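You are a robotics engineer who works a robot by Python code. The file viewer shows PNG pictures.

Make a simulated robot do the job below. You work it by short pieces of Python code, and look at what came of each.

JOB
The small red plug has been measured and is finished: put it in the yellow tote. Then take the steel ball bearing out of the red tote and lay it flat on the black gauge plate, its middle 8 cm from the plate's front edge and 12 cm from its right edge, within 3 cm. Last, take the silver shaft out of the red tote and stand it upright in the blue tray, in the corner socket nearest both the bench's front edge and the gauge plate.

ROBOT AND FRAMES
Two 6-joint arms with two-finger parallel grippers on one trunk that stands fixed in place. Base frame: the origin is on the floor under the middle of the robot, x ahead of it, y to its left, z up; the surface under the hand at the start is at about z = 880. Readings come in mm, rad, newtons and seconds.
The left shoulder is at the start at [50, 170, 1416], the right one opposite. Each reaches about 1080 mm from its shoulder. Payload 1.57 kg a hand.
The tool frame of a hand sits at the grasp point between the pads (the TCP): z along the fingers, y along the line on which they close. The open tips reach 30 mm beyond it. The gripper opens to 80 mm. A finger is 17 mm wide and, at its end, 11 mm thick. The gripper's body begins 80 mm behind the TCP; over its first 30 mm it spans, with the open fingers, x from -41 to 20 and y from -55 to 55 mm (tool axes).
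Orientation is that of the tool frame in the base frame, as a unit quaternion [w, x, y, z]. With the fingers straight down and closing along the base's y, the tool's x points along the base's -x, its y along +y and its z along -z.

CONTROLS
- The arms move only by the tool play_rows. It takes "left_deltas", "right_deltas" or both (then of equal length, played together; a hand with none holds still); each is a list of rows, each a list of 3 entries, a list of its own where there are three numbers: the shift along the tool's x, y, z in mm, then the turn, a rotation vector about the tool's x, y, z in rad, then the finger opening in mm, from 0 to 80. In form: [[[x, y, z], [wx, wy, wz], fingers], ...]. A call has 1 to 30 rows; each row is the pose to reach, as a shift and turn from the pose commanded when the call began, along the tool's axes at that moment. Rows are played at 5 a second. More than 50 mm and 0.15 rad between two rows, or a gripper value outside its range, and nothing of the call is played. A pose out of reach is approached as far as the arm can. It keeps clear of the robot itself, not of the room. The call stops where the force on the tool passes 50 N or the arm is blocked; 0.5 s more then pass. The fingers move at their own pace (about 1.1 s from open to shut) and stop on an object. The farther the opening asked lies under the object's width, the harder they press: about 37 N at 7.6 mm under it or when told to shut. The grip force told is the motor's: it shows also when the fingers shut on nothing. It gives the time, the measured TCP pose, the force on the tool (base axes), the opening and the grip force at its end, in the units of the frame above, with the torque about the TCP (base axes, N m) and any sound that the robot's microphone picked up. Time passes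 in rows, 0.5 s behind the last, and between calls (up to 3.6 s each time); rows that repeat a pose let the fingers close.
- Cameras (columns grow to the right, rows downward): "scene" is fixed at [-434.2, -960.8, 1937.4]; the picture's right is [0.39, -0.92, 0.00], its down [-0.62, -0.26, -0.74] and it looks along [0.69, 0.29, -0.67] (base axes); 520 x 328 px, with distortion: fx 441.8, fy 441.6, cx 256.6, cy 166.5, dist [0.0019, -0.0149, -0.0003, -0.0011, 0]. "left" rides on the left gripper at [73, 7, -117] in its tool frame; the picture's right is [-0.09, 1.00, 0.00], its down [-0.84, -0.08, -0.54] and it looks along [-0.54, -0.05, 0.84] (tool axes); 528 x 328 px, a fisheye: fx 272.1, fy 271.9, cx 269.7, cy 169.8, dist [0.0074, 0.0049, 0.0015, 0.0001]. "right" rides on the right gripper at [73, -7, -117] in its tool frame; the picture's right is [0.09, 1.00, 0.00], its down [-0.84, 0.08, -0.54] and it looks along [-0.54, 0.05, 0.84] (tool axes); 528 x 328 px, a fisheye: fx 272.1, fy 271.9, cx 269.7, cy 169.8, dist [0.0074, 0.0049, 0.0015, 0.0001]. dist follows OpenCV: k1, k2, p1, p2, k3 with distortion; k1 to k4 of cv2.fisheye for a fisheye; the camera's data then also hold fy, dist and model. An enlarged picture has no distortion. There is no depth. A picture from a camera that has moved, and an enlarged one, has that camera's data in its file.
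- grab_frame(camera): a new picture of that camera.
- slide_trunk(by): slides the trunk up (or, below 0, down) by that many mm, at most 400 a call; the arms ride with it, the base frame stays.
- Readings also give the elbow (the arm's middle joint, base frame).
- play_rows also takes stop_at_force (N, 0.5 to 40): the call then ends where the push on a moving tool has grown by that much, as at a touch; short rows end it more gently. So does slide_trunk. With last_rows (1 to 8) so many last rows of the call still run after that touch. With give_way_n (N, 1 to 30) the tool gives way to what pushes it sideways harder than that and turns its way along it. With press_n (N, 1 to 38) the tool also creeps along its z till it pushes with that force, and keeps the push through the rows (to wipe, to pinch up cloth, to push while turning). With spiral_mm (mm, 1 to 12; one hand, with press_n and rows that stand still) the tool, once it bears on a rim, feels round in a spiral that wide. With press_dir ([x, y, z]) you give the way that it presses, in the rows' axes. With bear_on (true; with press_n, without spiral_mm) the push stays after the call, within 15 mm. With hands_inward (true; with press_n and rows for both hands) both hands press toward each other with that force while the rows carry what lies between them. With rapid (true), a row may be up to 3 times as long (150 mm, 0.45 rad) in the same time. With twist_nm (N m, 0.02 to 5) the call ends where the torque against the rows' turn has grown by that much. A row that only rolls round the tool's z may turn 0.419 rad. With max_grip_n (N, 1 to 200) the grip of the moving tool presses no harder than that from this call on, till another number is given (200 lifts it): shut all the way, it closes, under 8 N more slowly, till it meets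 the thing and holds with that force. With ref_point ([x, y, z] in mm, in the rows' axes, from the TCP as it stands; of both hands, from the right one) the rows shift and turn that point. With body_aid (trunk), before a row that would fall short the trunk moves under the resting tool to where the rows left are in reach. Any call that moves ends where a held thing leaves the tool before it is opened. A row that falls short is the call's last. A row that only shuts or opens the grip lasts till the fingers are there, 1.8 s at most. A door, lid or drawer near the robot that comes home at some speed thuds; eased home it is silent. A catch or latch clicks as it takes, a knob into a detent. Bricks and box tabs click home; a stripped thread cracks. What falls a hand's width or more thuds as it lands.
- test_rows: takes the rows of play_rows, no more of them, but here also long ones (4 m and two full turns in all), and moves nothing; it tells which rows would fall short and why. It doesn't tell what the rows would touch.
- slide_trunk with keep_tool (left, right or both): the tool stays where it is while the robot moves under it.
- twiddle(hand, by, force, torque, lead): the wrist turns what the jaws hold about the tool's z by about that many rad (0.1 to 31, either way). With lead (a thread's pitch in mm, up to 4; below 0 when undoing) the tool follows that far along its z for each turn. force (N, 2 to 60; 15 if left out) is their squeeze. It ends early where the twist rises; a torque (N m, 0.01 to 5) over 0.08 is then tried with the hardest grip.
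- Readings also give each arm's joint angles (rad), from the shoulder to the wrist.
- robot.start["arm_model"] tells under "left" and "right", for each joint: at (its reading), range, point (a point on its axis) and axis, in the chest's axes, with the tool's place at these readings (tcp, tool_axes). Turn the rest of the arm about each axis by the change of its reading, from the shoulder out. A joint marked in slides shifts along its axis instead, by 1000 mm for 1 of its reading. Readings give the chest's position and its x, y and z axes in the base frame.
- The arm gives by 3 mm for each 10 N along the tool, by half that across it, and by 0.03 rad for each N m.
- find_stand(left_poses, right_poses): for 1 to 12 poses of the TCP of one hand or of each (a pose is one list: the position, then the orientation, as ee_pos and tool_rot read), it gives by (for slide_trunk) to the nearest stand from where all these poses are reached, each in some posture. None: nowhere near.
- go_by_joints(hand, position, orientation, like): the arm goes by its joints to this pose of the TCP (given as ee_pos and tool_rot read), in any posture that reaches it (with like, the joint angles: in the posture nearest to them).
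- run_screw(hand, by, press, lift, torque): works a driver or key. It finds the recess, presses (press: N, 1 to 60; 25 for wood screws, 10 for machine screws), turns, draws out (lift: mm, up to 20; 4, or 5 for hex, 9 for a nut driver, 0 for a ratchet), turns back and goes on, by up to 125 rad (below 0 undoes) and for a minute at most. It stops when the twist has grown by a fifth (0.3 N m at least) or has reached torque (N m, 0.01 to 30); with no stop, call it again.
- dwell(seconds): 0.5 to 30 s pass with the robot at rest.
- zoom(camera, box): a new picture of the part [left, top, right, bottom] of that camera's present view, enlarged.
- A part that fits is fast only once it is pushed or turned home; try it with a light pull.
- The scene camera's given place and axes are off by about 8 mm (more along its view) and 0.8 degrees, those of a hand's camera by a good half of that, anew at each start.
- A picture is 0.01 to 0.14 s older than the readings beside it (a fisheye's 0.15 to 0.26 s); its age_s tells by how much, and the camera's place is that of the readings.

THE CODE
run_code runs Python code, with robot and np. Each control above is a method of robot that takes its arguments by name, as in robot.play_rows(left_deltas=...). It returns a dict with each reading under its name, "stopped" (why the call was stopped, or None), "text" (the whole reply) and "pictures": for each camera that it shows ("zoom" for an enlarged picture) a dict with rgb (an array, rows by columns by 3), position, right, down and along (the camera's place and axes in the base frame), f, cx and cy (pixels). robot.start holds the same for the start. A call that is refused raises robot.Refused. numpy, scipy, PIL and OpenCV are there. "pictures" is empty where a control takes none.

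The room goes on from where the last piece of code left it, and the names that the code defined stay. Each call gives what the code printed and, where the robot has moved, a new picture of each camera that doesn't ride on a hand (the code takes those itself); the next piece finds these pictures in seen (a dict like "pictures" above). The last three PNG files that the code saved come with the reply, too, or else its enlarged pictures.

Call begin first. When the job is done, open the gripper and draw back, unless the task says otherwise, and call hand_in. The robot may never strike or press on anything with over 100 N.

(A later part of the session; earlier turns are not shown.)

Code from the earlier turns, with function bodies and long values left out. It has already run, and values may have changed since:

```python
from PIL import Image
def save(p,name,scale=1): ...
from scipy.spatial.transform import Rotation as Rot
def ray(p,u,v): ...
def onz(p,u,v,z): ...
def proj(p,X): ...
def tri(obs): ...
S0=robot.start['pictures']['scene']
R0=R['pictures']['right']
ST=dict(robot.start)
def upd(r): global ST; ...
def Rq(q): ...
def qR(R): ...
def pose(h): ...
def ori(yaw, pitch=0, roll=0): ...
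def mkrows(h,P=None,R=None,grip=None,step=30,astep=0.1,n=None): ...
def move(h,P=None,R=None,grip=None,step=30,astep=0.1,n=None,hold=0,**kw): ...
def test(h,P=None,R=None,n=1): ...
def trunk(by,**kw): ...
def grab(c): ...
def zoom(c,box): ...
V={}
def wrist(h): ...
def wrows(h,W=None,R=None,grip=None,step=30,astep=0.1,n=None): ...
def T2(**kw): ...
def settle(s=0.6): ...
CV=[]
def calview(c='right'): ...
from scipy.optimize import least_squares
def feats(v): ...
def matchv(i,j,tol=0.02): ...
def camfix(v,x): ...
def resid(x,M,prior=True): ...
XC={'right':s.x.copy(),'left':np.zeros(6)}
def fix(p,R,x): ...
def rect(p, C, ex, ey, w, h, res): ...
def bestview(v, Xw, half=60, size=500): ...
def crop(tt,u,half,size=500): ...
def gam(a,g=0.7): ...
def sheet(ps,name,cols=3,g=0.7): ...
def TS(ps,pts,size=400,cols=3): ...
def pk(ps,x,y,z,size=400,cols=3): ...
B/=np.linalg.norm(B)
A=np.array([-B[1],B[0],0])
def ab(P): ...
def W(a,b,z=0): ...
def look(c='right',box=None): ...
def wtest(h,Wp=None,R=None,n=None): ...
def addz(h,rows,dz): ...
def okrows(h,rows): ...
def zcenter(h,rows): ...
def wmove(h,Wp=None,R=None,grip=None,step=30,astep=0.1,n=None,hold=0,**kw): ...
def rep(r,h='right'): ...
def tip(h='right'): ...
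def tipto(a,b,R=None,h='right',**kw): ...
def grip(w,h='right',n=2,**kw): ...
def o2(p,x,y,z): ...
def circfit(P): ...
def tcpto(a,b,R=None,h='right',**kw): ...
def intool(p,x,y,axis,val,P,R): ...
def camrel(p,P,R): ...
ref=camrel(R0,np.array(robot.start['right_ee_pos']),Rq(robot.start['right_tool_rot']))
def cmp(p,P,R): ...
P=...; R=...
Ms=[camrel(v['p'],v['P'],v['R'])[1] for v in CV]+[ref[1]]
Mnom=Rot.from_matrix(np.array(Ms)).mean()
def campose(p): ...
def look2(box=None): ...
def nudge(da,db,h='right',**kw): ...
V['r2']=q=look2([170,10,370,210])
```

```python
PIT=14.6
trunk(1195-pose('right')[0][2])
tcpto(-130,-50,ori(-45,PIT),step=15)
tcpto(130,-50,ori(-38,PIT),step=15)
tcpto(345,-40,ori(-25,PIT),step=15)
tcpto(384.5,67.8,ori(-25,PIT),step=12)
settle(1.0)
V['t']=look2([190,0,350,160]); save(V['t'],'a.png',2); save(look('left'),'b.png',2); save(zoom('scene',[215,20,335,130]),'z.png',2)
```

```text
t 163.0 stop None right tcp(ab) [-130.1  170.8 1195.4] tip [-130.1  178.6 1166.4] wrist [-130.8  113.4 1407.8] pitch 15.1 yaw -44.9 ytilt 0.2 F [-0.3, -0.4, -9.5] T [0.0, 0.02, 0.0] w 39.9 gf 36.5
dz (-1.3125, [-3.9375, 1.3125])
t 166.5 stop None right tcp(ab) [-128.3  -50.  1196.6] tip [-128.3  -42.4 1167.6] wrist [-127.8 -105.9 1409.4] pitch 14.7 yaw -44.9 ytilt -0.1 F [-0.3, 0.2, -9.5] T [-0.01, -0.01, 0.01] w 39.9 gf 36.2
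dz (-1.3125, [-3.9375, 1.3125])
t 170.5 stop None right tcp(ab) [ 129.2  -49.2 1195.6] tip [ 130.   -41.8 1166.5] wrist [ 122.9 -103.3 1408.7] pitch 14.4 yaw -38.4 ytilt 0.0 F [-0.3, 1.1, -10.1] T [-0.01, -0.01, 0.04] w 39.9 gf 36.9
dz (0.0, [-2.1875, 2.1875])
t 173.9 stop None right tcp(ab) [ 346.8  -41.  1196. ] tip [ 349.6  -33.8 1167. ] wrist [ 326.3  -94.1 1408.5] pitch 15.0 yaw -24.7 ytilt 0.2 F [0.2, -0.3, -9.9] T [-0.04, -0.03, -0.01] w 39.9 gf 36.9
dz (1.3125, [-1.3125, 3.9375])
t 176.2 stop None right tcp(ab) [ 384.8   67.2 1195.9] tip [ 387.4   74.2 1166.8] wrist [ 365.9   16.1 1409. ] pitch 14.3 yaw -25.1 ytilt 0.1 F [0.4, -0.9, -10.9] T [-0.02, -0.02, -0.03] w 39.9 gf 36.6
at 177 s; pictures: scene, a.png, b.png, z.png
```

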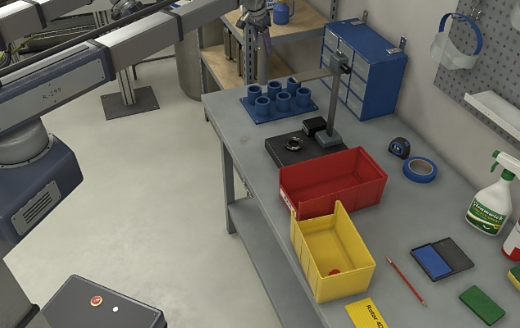

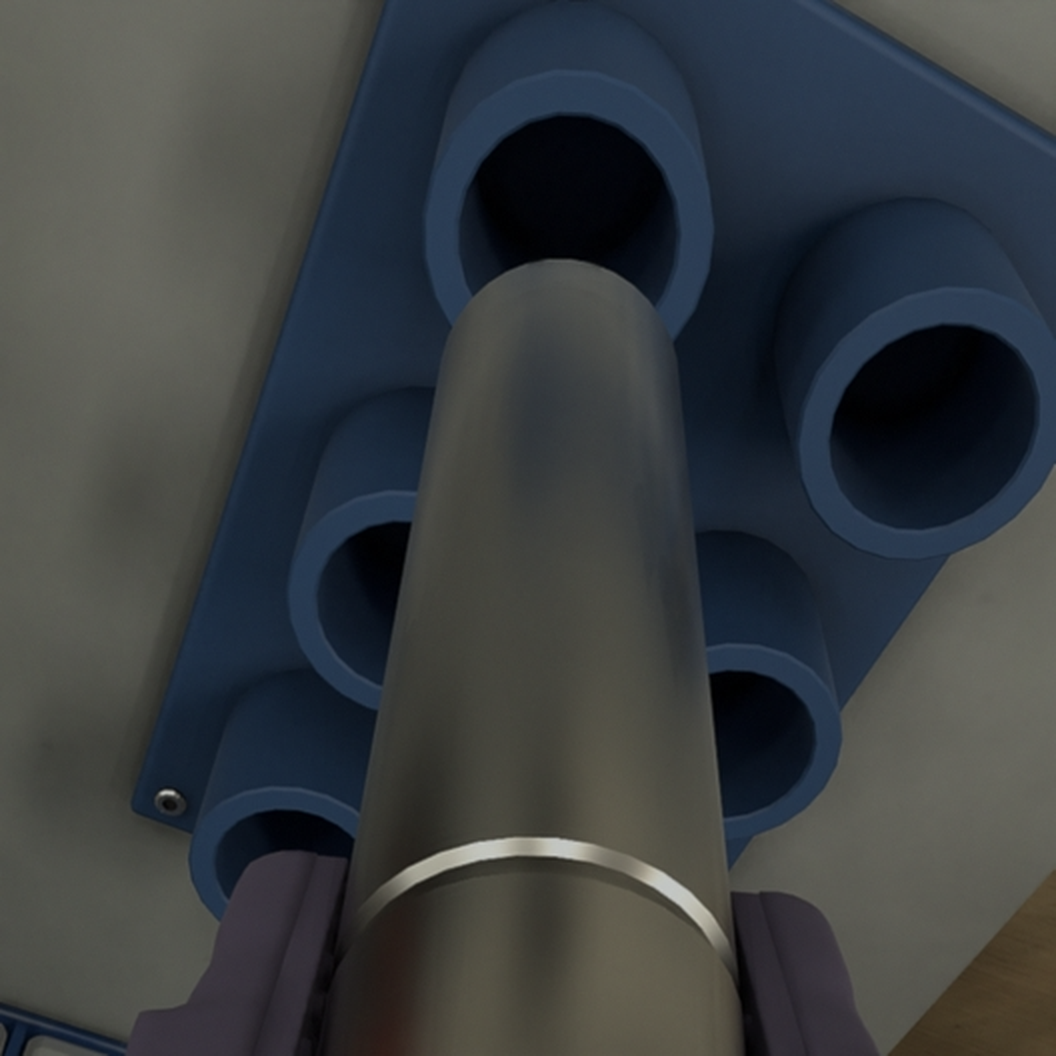

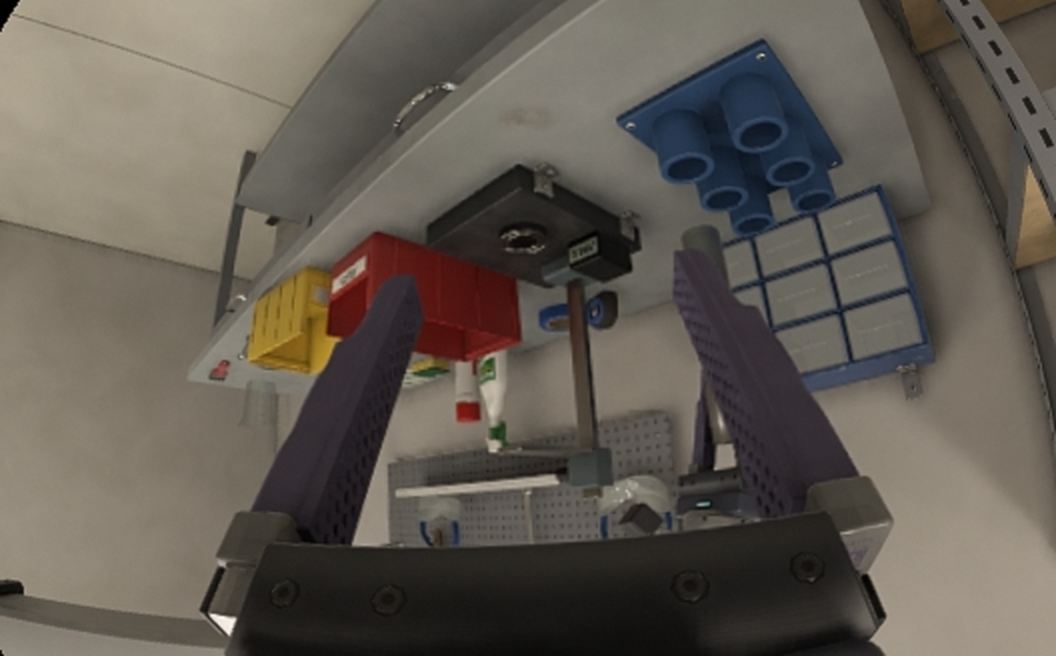

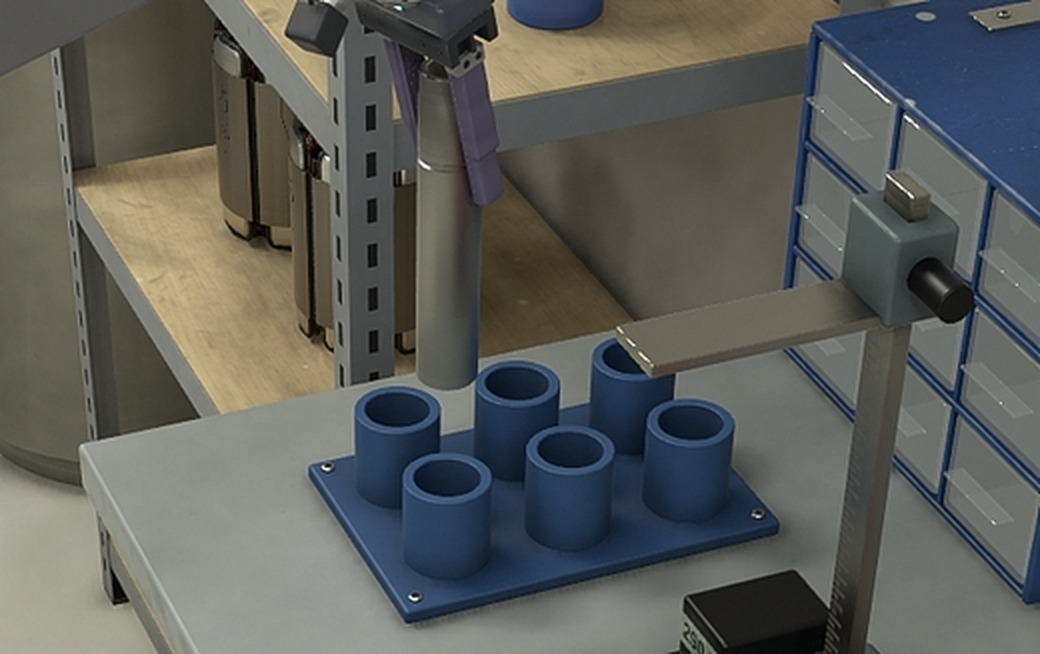

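```python
trunk(1123-pose('right')[0][2])
settle(1.0); rep({'text':''})
V['u']=look2([225,10,325,110]); save(V['u'],'a.png',2)
V['ul']=zoom('left',[315,70,395,150]); save(V['ul'],'b.png',2)
V['us']=zoom('scene',[235,75,295,125]); save(V['us'],'z.png',2)
```

```text
t 178.6 stop None right tcp(ab) [ 383.4   66.4 1124.2] tip [ 386.    73.3 1095.1] wrist [ 364.7   15.6 1337.5] pitch 14.2 yaw -25.3 ytilt 0.1 F [-0.5, 0.2, -9.0] T [-0.03, -0.01, 0.0] w 39.9 gf 36.3
t None stop None right tcp(ab) [ 383.6   66.4 1124. ] tip [ 386.2   73.3 1094.9] wrist [ 364.9   15.7 1337.3] pitch 14.2 yaw -25.3 ytilt 0.1 F [0.2, 0.7, -9.8] T [0.0, -0.01, -0.01] w 39.9 gf 36.3
   >
at 180 s; pictures: scene, a.png, b.png, z.png
```

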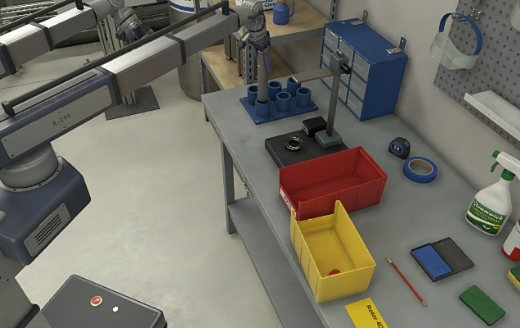

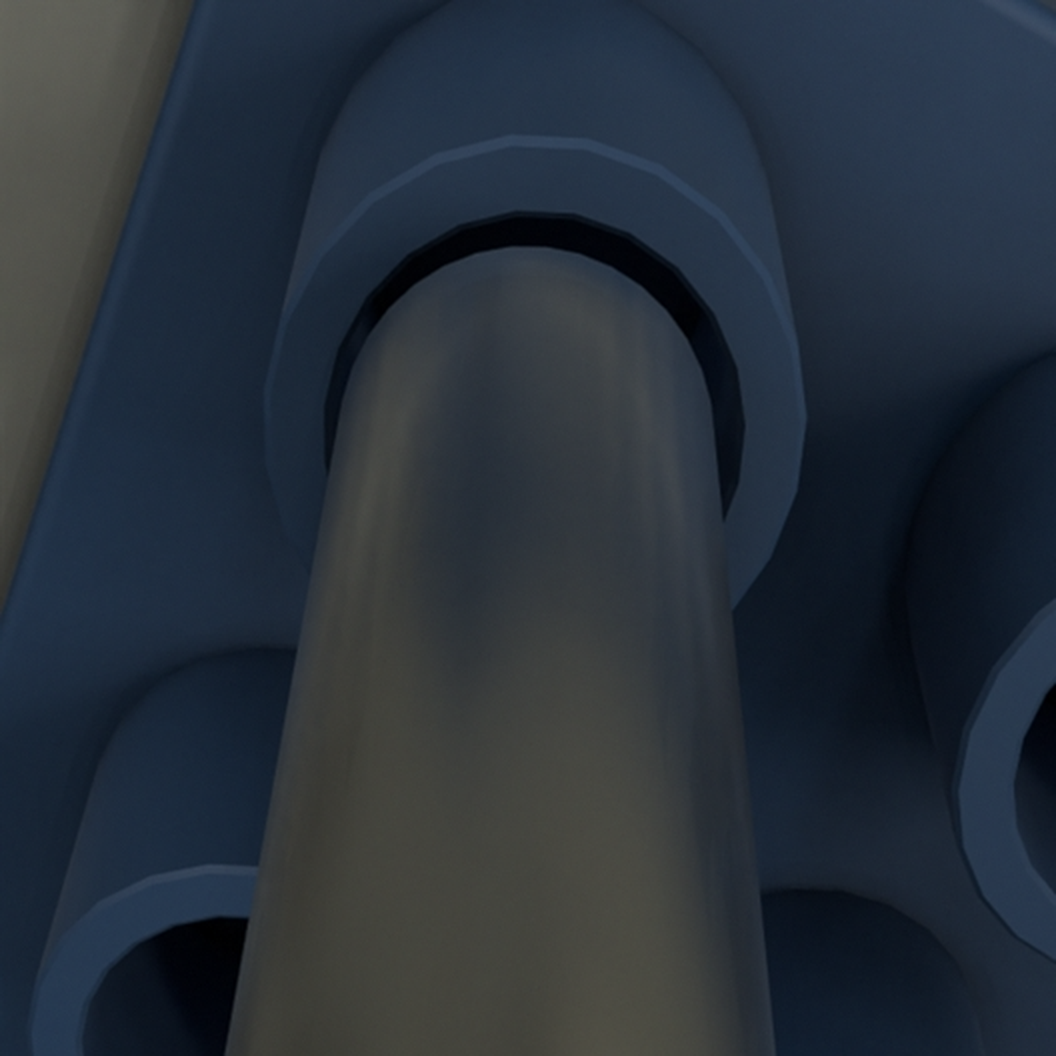

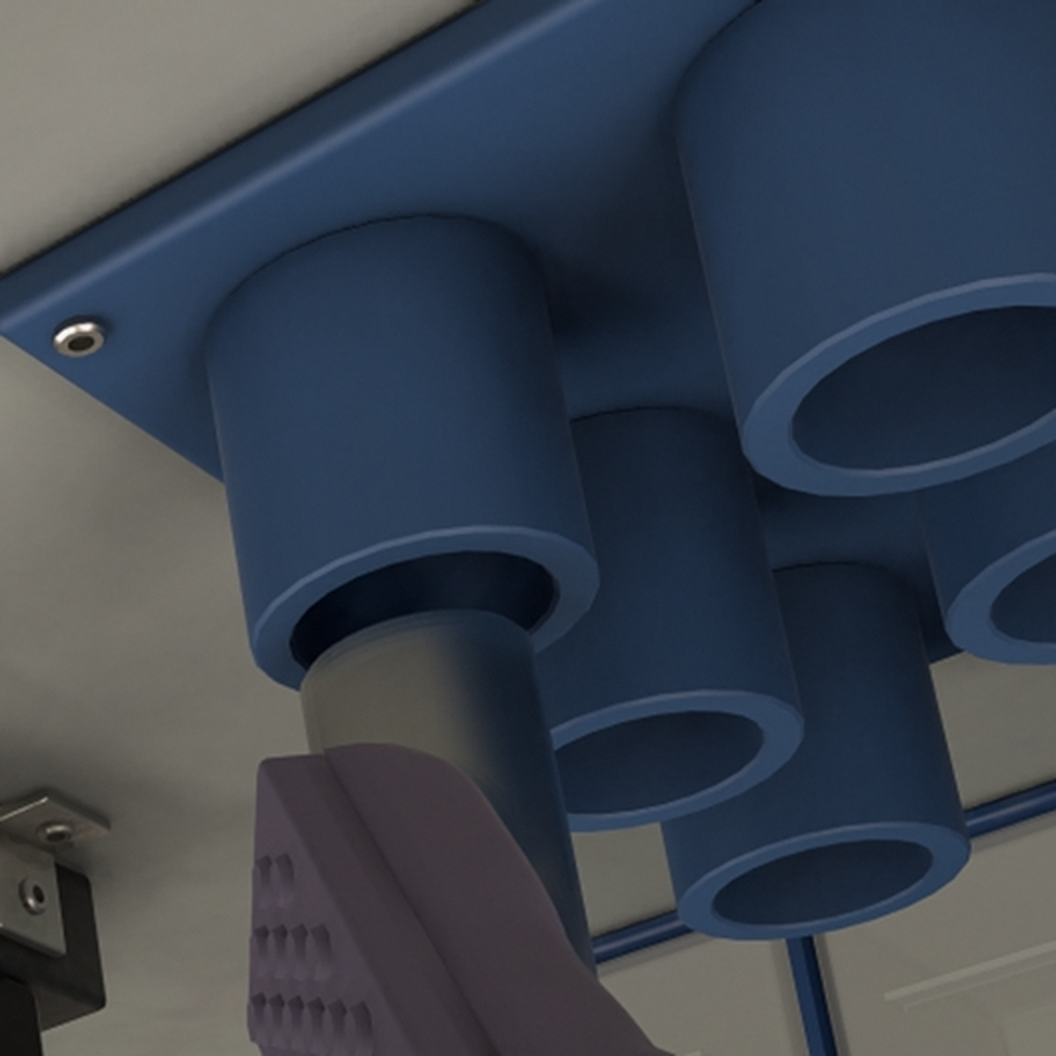

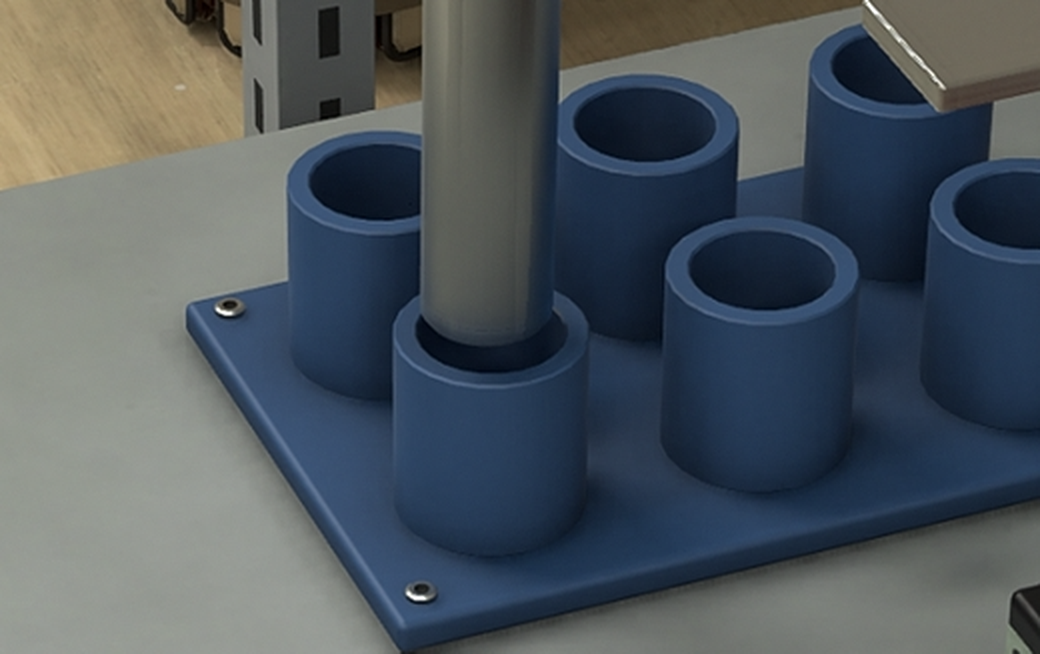

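```python
def fixr(P,r):
    P=np.array(P)[:,:2]; c0=circfit(P)[0]
    return least_squares(lambda c:np.linalg.norm(P-c,axis=1)-r,c0).x
zb=963.3
rimc=circfit([ab(o2(V['u'],x,y,952)) for x,y in[(324,420),(745,425),(545,212),(400,265),(675,270),(738,490)]]); print(rimc)
foot=[ab(o2(V['u'],x,y,zb+1)) for x,y in[(345,390),(380,320),(450,264),(530,246),(610,268),(680,330),(711,410)]]
print(circfit(foot),fixr(foot,19.8)-rimc[0])
def lateral(p,rimpts,edges,z=975):
    c=circfit([o2(p,x,y,952) for x,y in rimpts])[0]; C=np.r_[c,0]
    out=[]
    for x,y in edges:
        o,d=ray(p,x/2-.25,y/2-.25); n=np.array([-d[1],d[0],0]); n/=np.linalg.norm(n); out.append((o-C)@n)
    print('offset along',np.array([n@A,n@B]),np.mean(out),out)
lateral(V['ul'],[(252,645),(598,570),(480,526),(350,556),(560,630),(290,686)],[(303,700),(538,660)])
lateral(V['us'],[(392,335),(589,335),(490,386),(430,375),(555,372),(410,305),(570,303)],[(421,290),(553,290)])
lateral(V['us'],[(392,335),(589,335),(490,386),(430,375),(555,372),(410,305),(570,303)],[(423,10),(560,10)])
```

```text
(array([385.1 ,  68.53]), np.float64(23.410034030307973), np.float64(0.0844488836230124))
(array([382.64,  65.19]), np.float64(19.91866853551257), np.float64(0.04069375752063707)) [-2.52 -3.48]
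offset along [0.93 0.36] -2.2316580808537356 [np.float64(-22.134426714296275), np.float64(17.671110552588804)]
offset along [ 0.41 -0.91] 1.2120716388323753 [np.float64(21.322050522671383), np.float64(-18.897907245006632)]
offset along [ 0.41 -0.91] 0.7539654886858607 [np.float64(20.858583486630113), np.float64(-19.350652509258392)]
at 180 s; pictures: none, as the robot has not moved
```

```python
nudge(1.8,2.1)
trunk(-5,stop_at_force=3)
settle(1.0); rep({'text':''})
V['v']=look2([225,10,325,110]); save(V['v'],'a.png',2)
V['vl']=zoom('left',[315,70,395,150]); save(V['vl'],'b.png',2)
V['vs']=zoom('scene',[235,75,295,125]); save(V['vs'],'z.png',2)
```

```text
dz (-0.4375, [-3.0625, 2.1875])
t 180.2 stop None right tcp(ab) [ 386.4   69.9 1124.9] tip [ 388.9   76.8 1095.8] wrist [ 367.7   19.2 1338.2] pitch 14.2 yaw -25.3 ytilt 0.1 F [0.2, -0.2, -9.6] T [-0.01, -0.01, -0.04] w 39.9 gf 36.6
t 181.0 stop None right tcp(ab) [ 385.7   70.  1119.8] tip [ 388.3   76.9 1090.7] wrist [ 367.1   19.2 1333.1] pitch 14.2 yaw -25.3 ytilt 0.1 F [0.2, 1.5, -9.9] T [0.03, -0.02, 0.02] w 39.9 gf 36.8
t None stop None right tcp(ab) [ 385.7   69.8 1120.3] tip [ 388.3   76.7 1091.2] wrist [ 367.1   19.1 1333.6] pitch 14.2 yaw -25.3 ytilt 0.1 F [-0.2, 0.5, -9.6] T [-0.01, -0.01, 0.0] w 39.9 gf 37.1
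   >
at 182 s; pictures: scene, a.png, b.png, z.png
```

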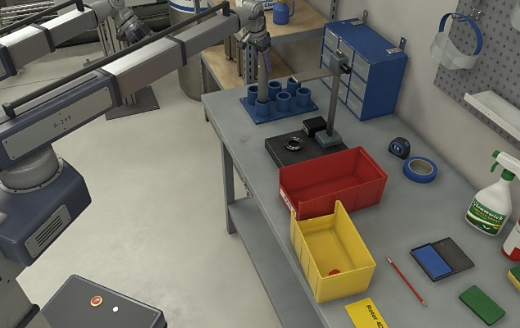

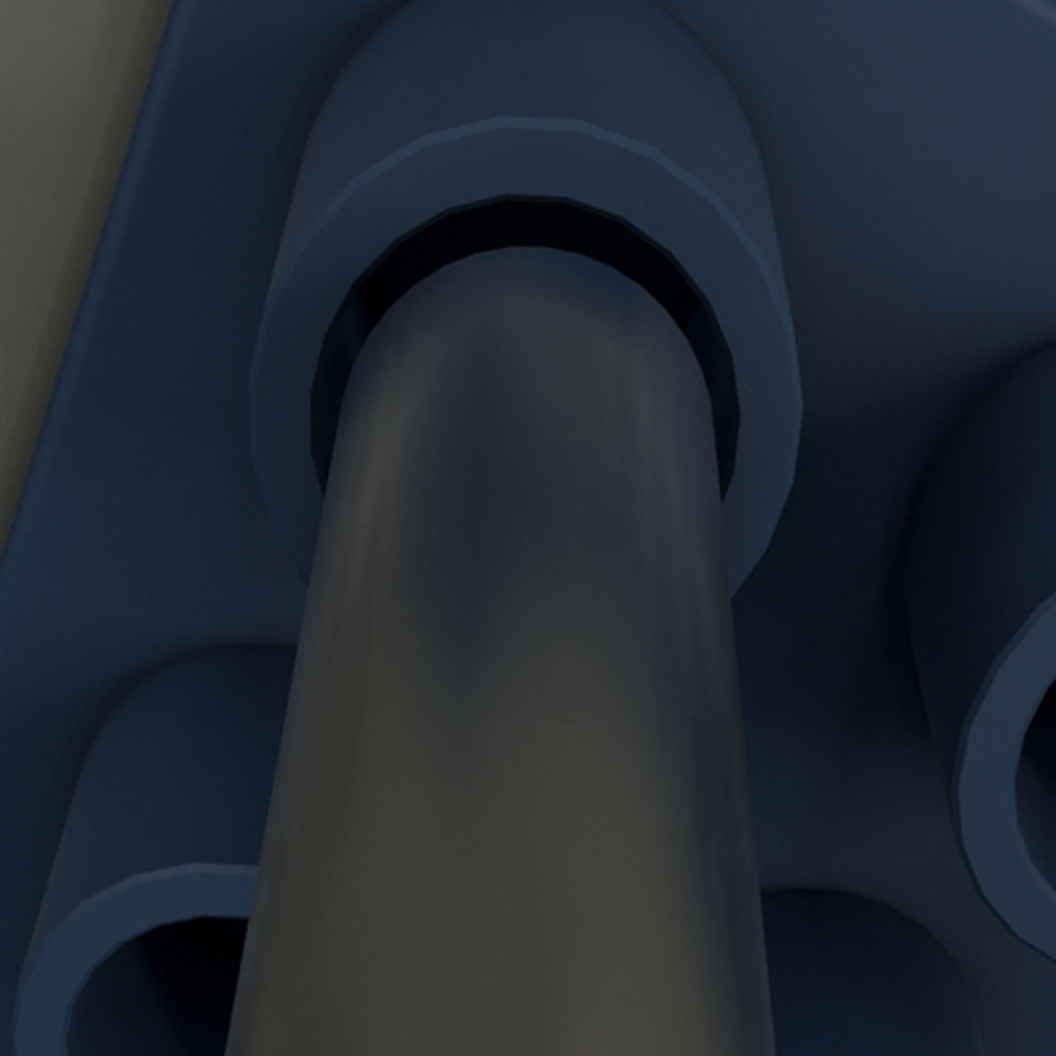

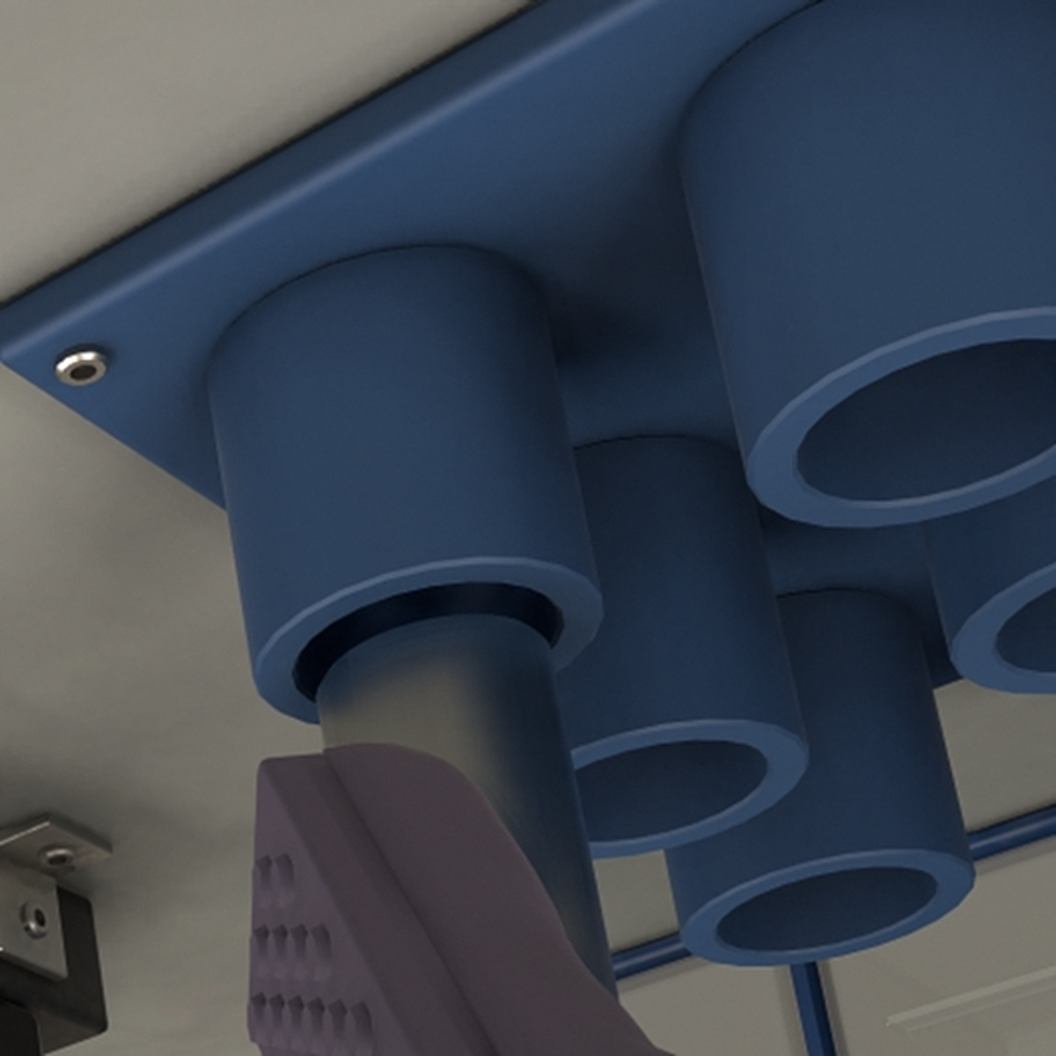

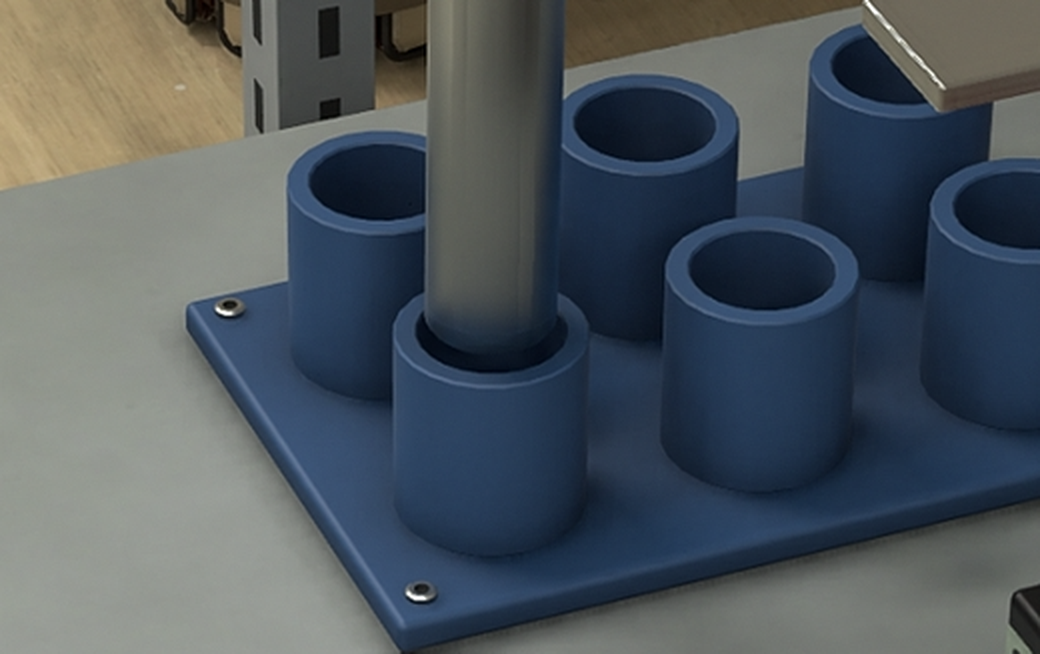

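```python
r=trunk(-35,stop_at_force=5)
if r['stopped'] is None:
    r=trunk(-42,stop_at_force=9)
settle(1.0); rep({'text':''})
save(look2([190,0,350,160]),'a.png',2); save(zoom('left',[295,60,415,180]),'b.png',2); save(zoom('scene',[215,30,335,130]),'z.png',2)
```

```text
t 185.3 stop None right tcp(ab) [ 387.7   70.  1086. ] tip [ 390.3   76.7 1056.9] wrist [ 369.1   20.2 1299.5] pitch 14.0 yaw -25.1 ytilt 0.2 F [0.2, -0.3, -9.1] T [-0.04, 0.0, -0.03] w 39.9 gf 36.5
t 188.0 stop the force on the tool changed by as much as was asked; the commanded pose is now the measured one right tcp(ab) [ 386.7   70.4 1054.8] tip [ 389.2   77.2 1025.7] wrist [ 368.5   20.4 1268.3] pitch 14.0 yaw -25.2 ytilt 0.1 F [-0.3, -0.6, -10.1] T [0.02, -0.03, 0.02] w 39.9 gf 36.7
   > stopped: the force on the tool changed by as much as was asked; the commanded pose is now the measured one
t None stop None right tcp(ab) [ 384.9   70.  1053.3] tip [ 387.4   76.9 1024.2] wrist [ 366.8   19.4 1266.6] pitch 14.1 yaw -25.2 ytilt -0.0 F [-1.5, 0.2, -10.4] T [0.02, 0.0, 0.0] w 39.9 gf 36.6
   >
at 189 s; pictures: scene, a.png, b.png, z.png
```

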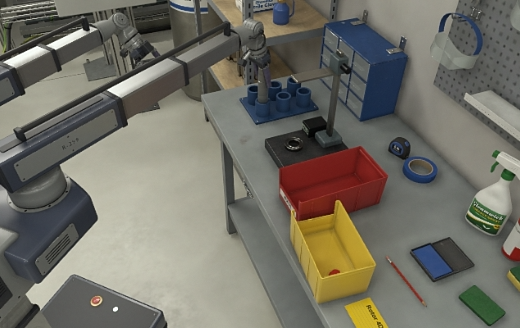

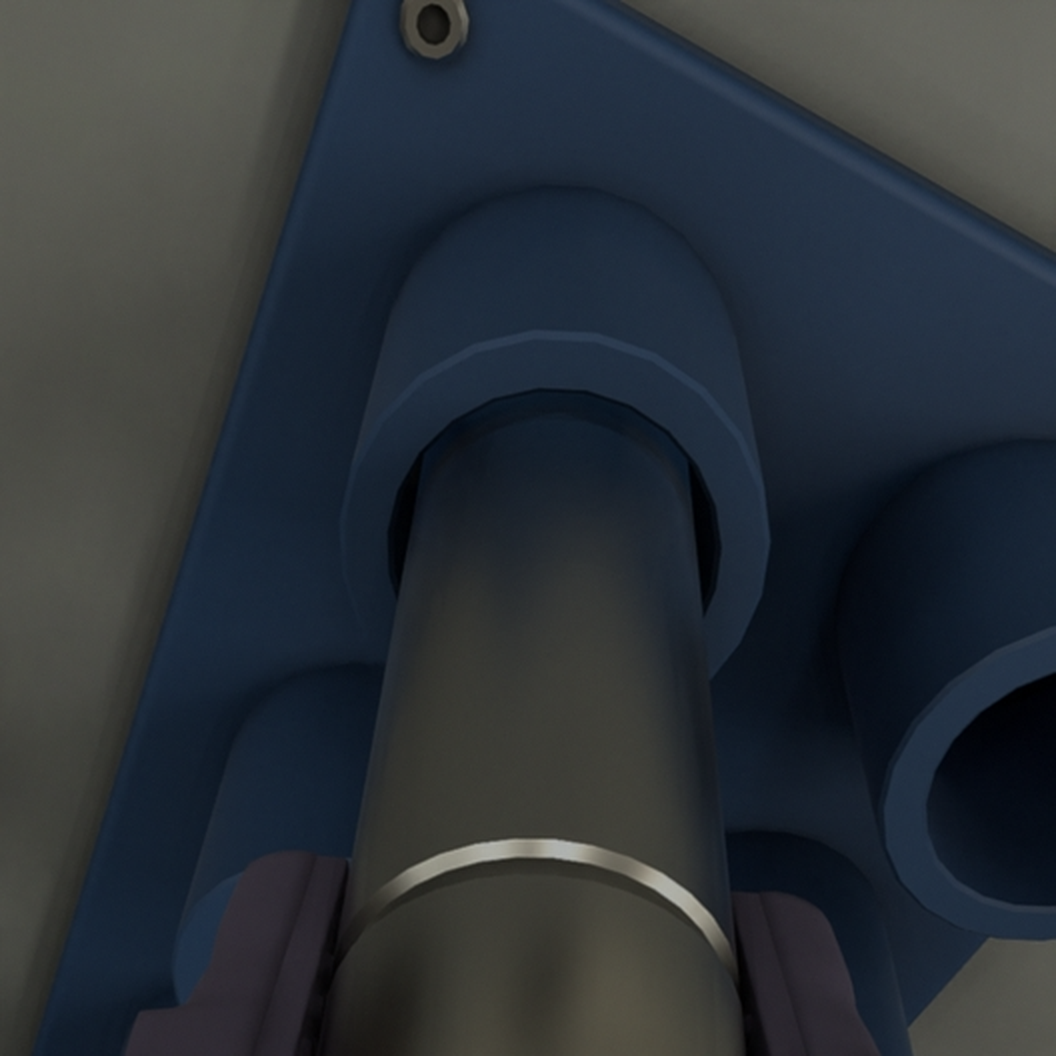

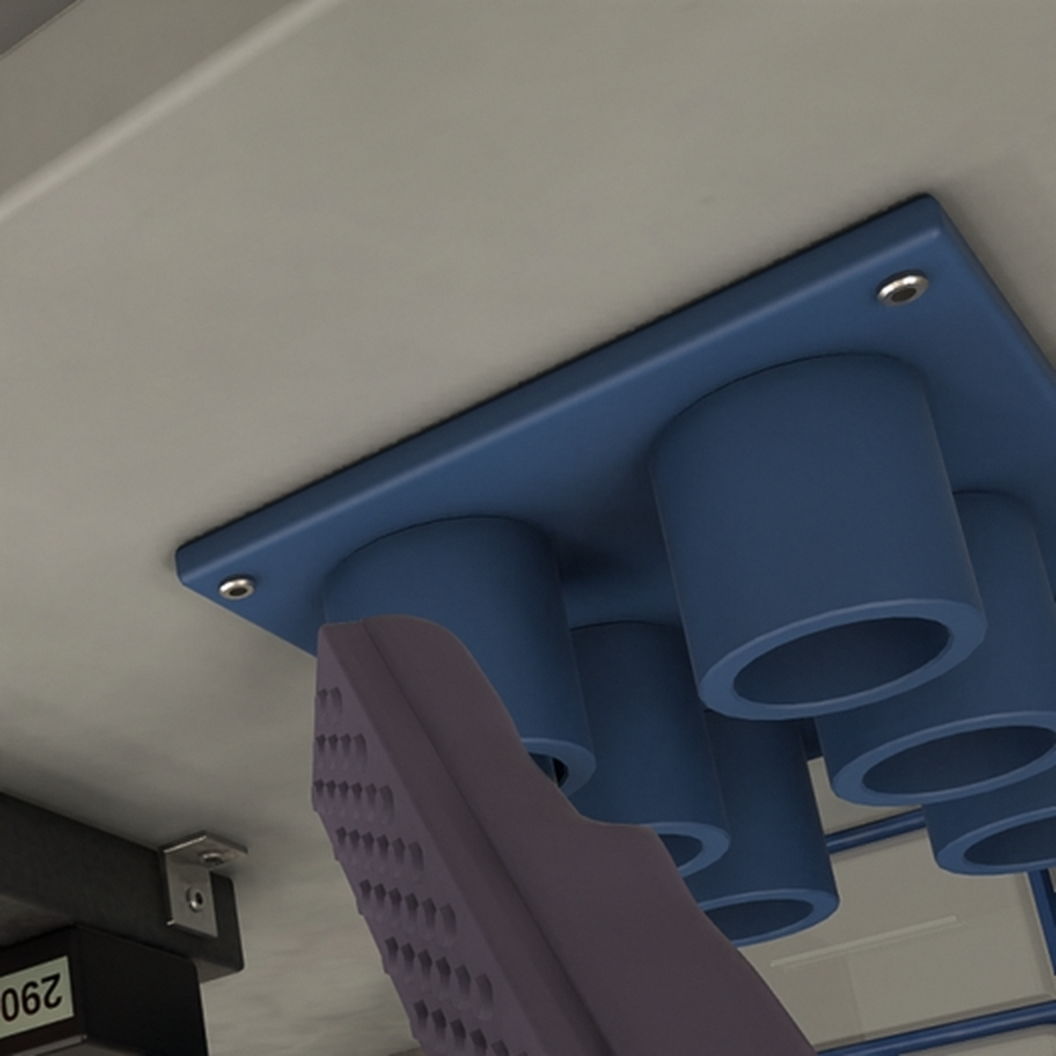

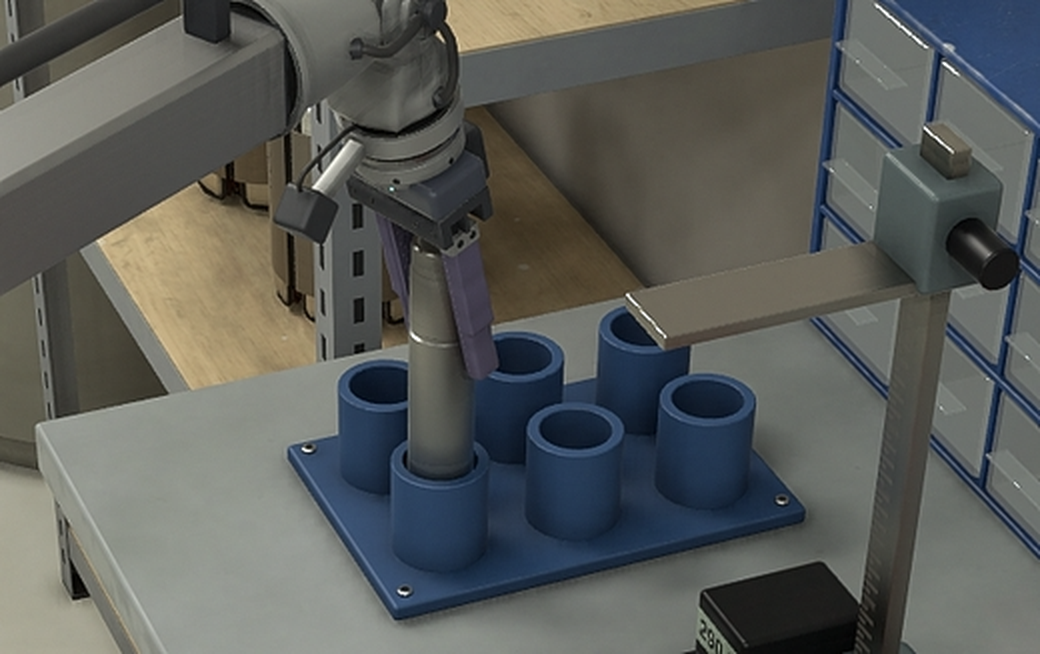

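```python
for i in range(3):
    trunk(-1.5); settle(1.0); print(ST['right_ft_force'])
    if ST['right_ft_force'][2]>-5: break
```

```text
t 189.4 stop None right tcp(ab) [ 385.    69.9 1053.3] tip [ 387.4   76.7 1024.2] wrist [ 366.8   19.9 1266.8] pitch 14.0 yaw -25.2 ytilt 0.1 F [-0.6, -0.4, -9.1] T [-0.01, 0.01, -0.02] w 39.9 gf 37.1
[0.4, 0.0, -9.6]
t 191.1 stop None right tcp(ab) [ 385.9   68.8 1052.7] tip [ 388.5   75.9 1023.7] wrist [ 366.9   16.8 1265.6] pitch 14.6 yaw -25.3 ytilt 0.1 F [0.6, -0.1, -1.8] T [-0.07, -0.14, -0.01] w 39.4 gf 35.6
[-0.3, -0.6, -0.5]
at 192 s; pictures: scene
```

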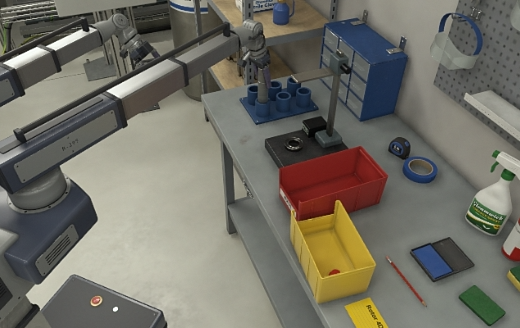

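```python
grip(50,n=4)
grip(80,n=5)
tcpto(350,-28,ori(-25,PIT),step=12,stop_at_force=4)
trunk(130)
settle(1.0)
V['w']=look2(); V['wz']=look2([170,20,370,220]); save(V['wz'],'a.png',2); save(zoom('scene',[215,30,375,180]),'z.png',2); save(look('left'),'b.png',2)
```

```text
t 194.5 stop None right tcp(ab) [ 385.2   68.5 1052.4] tip [ 387.8   75.6 1023.4] wrist [ 366.9   16.6 1265.4] pitch 14.5 yaw -25.3 ytilt -0.0 F [-0.4, -0.9, -0.1] T [0.02, 0.0, 0.01] w 49.7 gf 0.1
t 196.3 stop None right tcp(ab) [ 384.5   69.  1051. ] tip [ 387.    76.  1021.9] wrist [ 365.9   17.7 1264.1] pitch 14.4 yaw -25.2 ytilt 0.0 F [-0.2, 0.3, 0.5] T [-0.04, -0.02, -0.02] w 80.2 gf 0.1
dz (0.4375, [-2.1875, 3.0625])
t 200.9 stop None right tcp(ab) [ 350.4  -28.6 1052.4] tip [ 352.9  -21.6 1023.3] wrist [ 332.2  -80.2 1265.5] pitch 14.4 yaw -25.2 ytilt -0.1 F [0.1, 0.2, -0.9] T [0.01, 0.0, -0.02] w 80.2 gf 0.1
t 203.0 stop None right tcp(ab) [ 350.9  -28.8 1181. ] tip [ 353.5  -21.8 1151.9] wrist [ 332.3  -80.1 1394.1] pitch 14.4 yaw -25.2 ytilt 0.0 F [-0.1, -0.9, -0.6] T [-0.02, 0.02, 0.05] w 80.2 gf 0.1
at 204 s; pictures: scene, a.png, z.png, b.png
```

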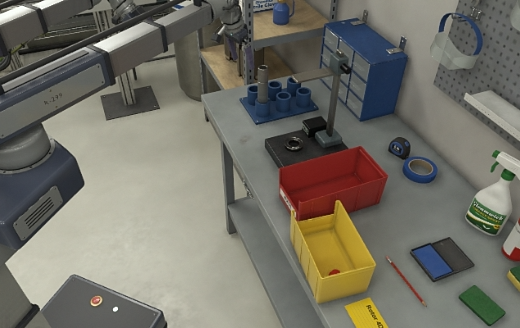

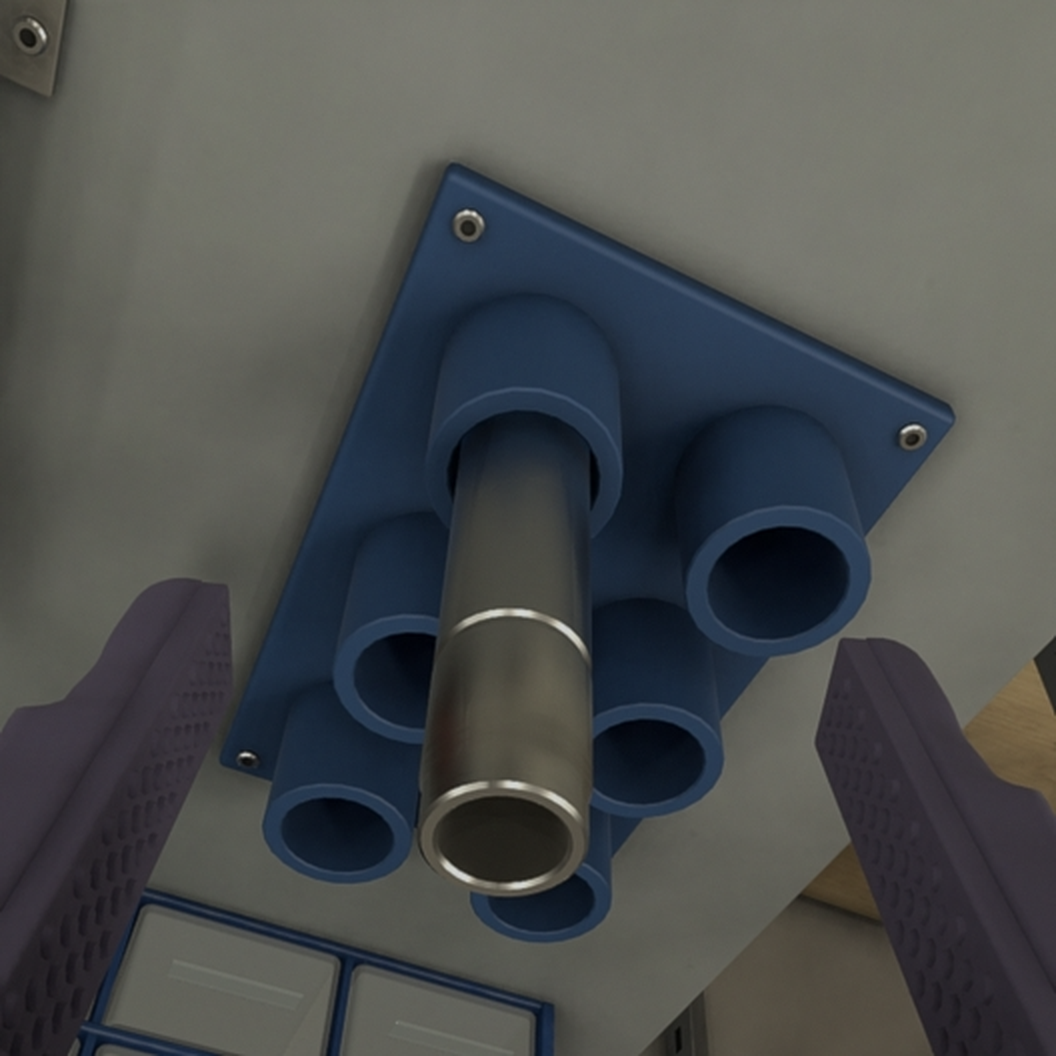

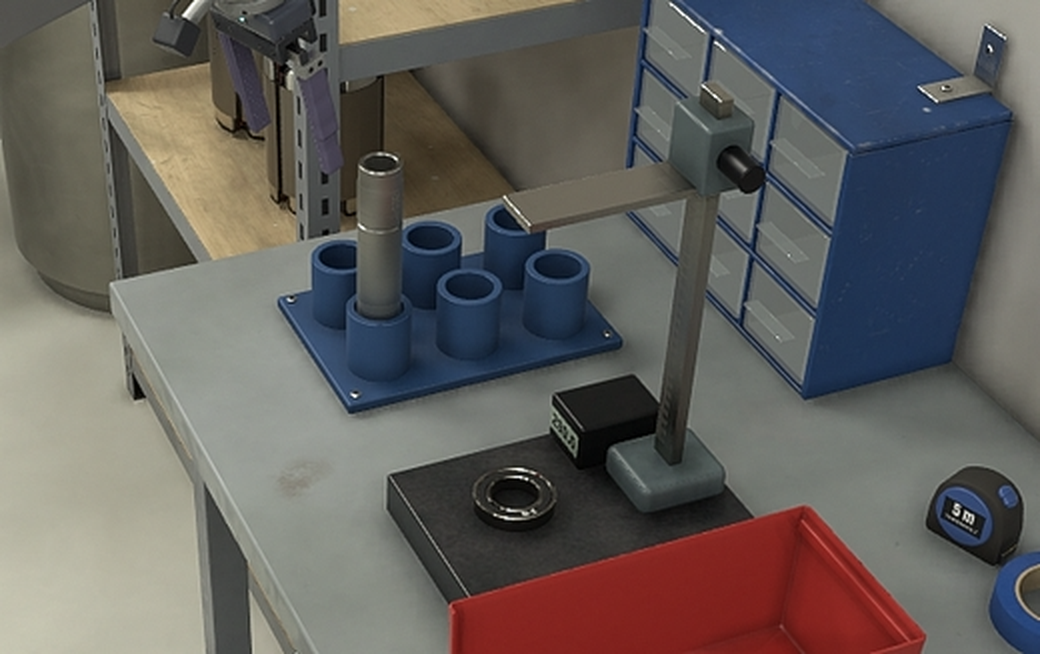

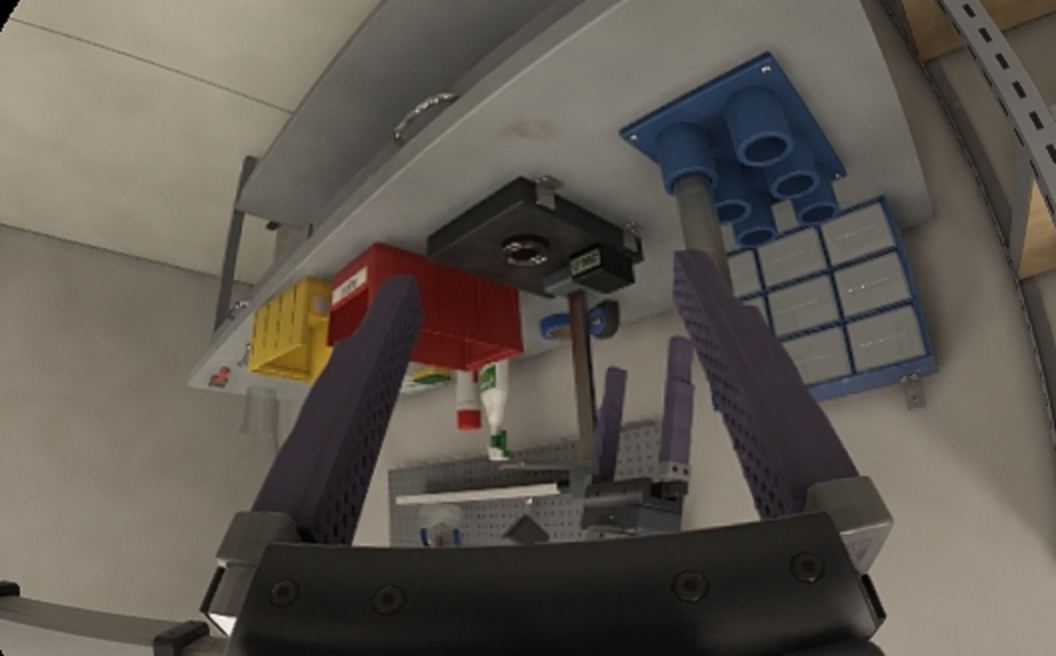

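```python
print('shaft top',circfit([ab(o2(V['wz'],x,y,1098)) for x,y in[(420,834),(588,842),(504,782),(504,895)]]))
trunk(45)
wmove('right',W(200,-190),ori(-45,5),step=25)
wmove('right',W(-100,-190),ori(-45,5),step=25)
settle(1.0)
V['x']=look2(); save(V['x'],'a.png',2)
S1=grab('scene')
Image.fromarray(np.hstack([S0['rgb'],S1['rgb']])).resize((1560,492),Image.LANCZOS).save('b.png')
save(zoom('scene',[220,50,420,310]),'z.png',2)
```

```text
shaft top (array([384.02,  68.9 ]), np.float64(18.744130514436208), np.float64(0.0950156511132353))
t 205.2 stop None right tcp(ab) [ 350.8  -28.3 1224.7] tip [ 353.3  -21.3 1195.6] wrist [ 332.2  -79.6 1437.8] pitch 14.4 yaw -25.2 ytilt 0.0 F [-0.4, -0.2, -0.4] T [0.0, 0.0, 0.03] w 80.2 gf 0.0
dz (1.3125, [-1.3125, 3.9375])
t 207.6 stop None right tcp(ab) [ 197.6 -170.2 1220.5] tip [ 197.6 -167.5 1190.6] wrist [ 197.8 -190.3 1439.6] pitch 5.2 yaw -44.7 ytilt -0.1 F [1.1, 0.5, -0.7] T [0.03, 0.01, 0.02] w 80.2 gf 0.1
dz (0.4375, [-2.1875, 3.0625])
t 210.7 stop None right tcp(ab) [ -98.  -172.4 1219.4] tip [ -97.8 -169.7 1189.5] wrist [ -98.7 -191.5 1438.6] pitch 5.0 yaw -45.1 ytilt 0.2 F [0.4, -0.6, -0.4] T [0.02, 0.0, 0.0] w 80.2 gf 0.0
at 212 s; pictures: scene, a.png, b.png, z.png
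```

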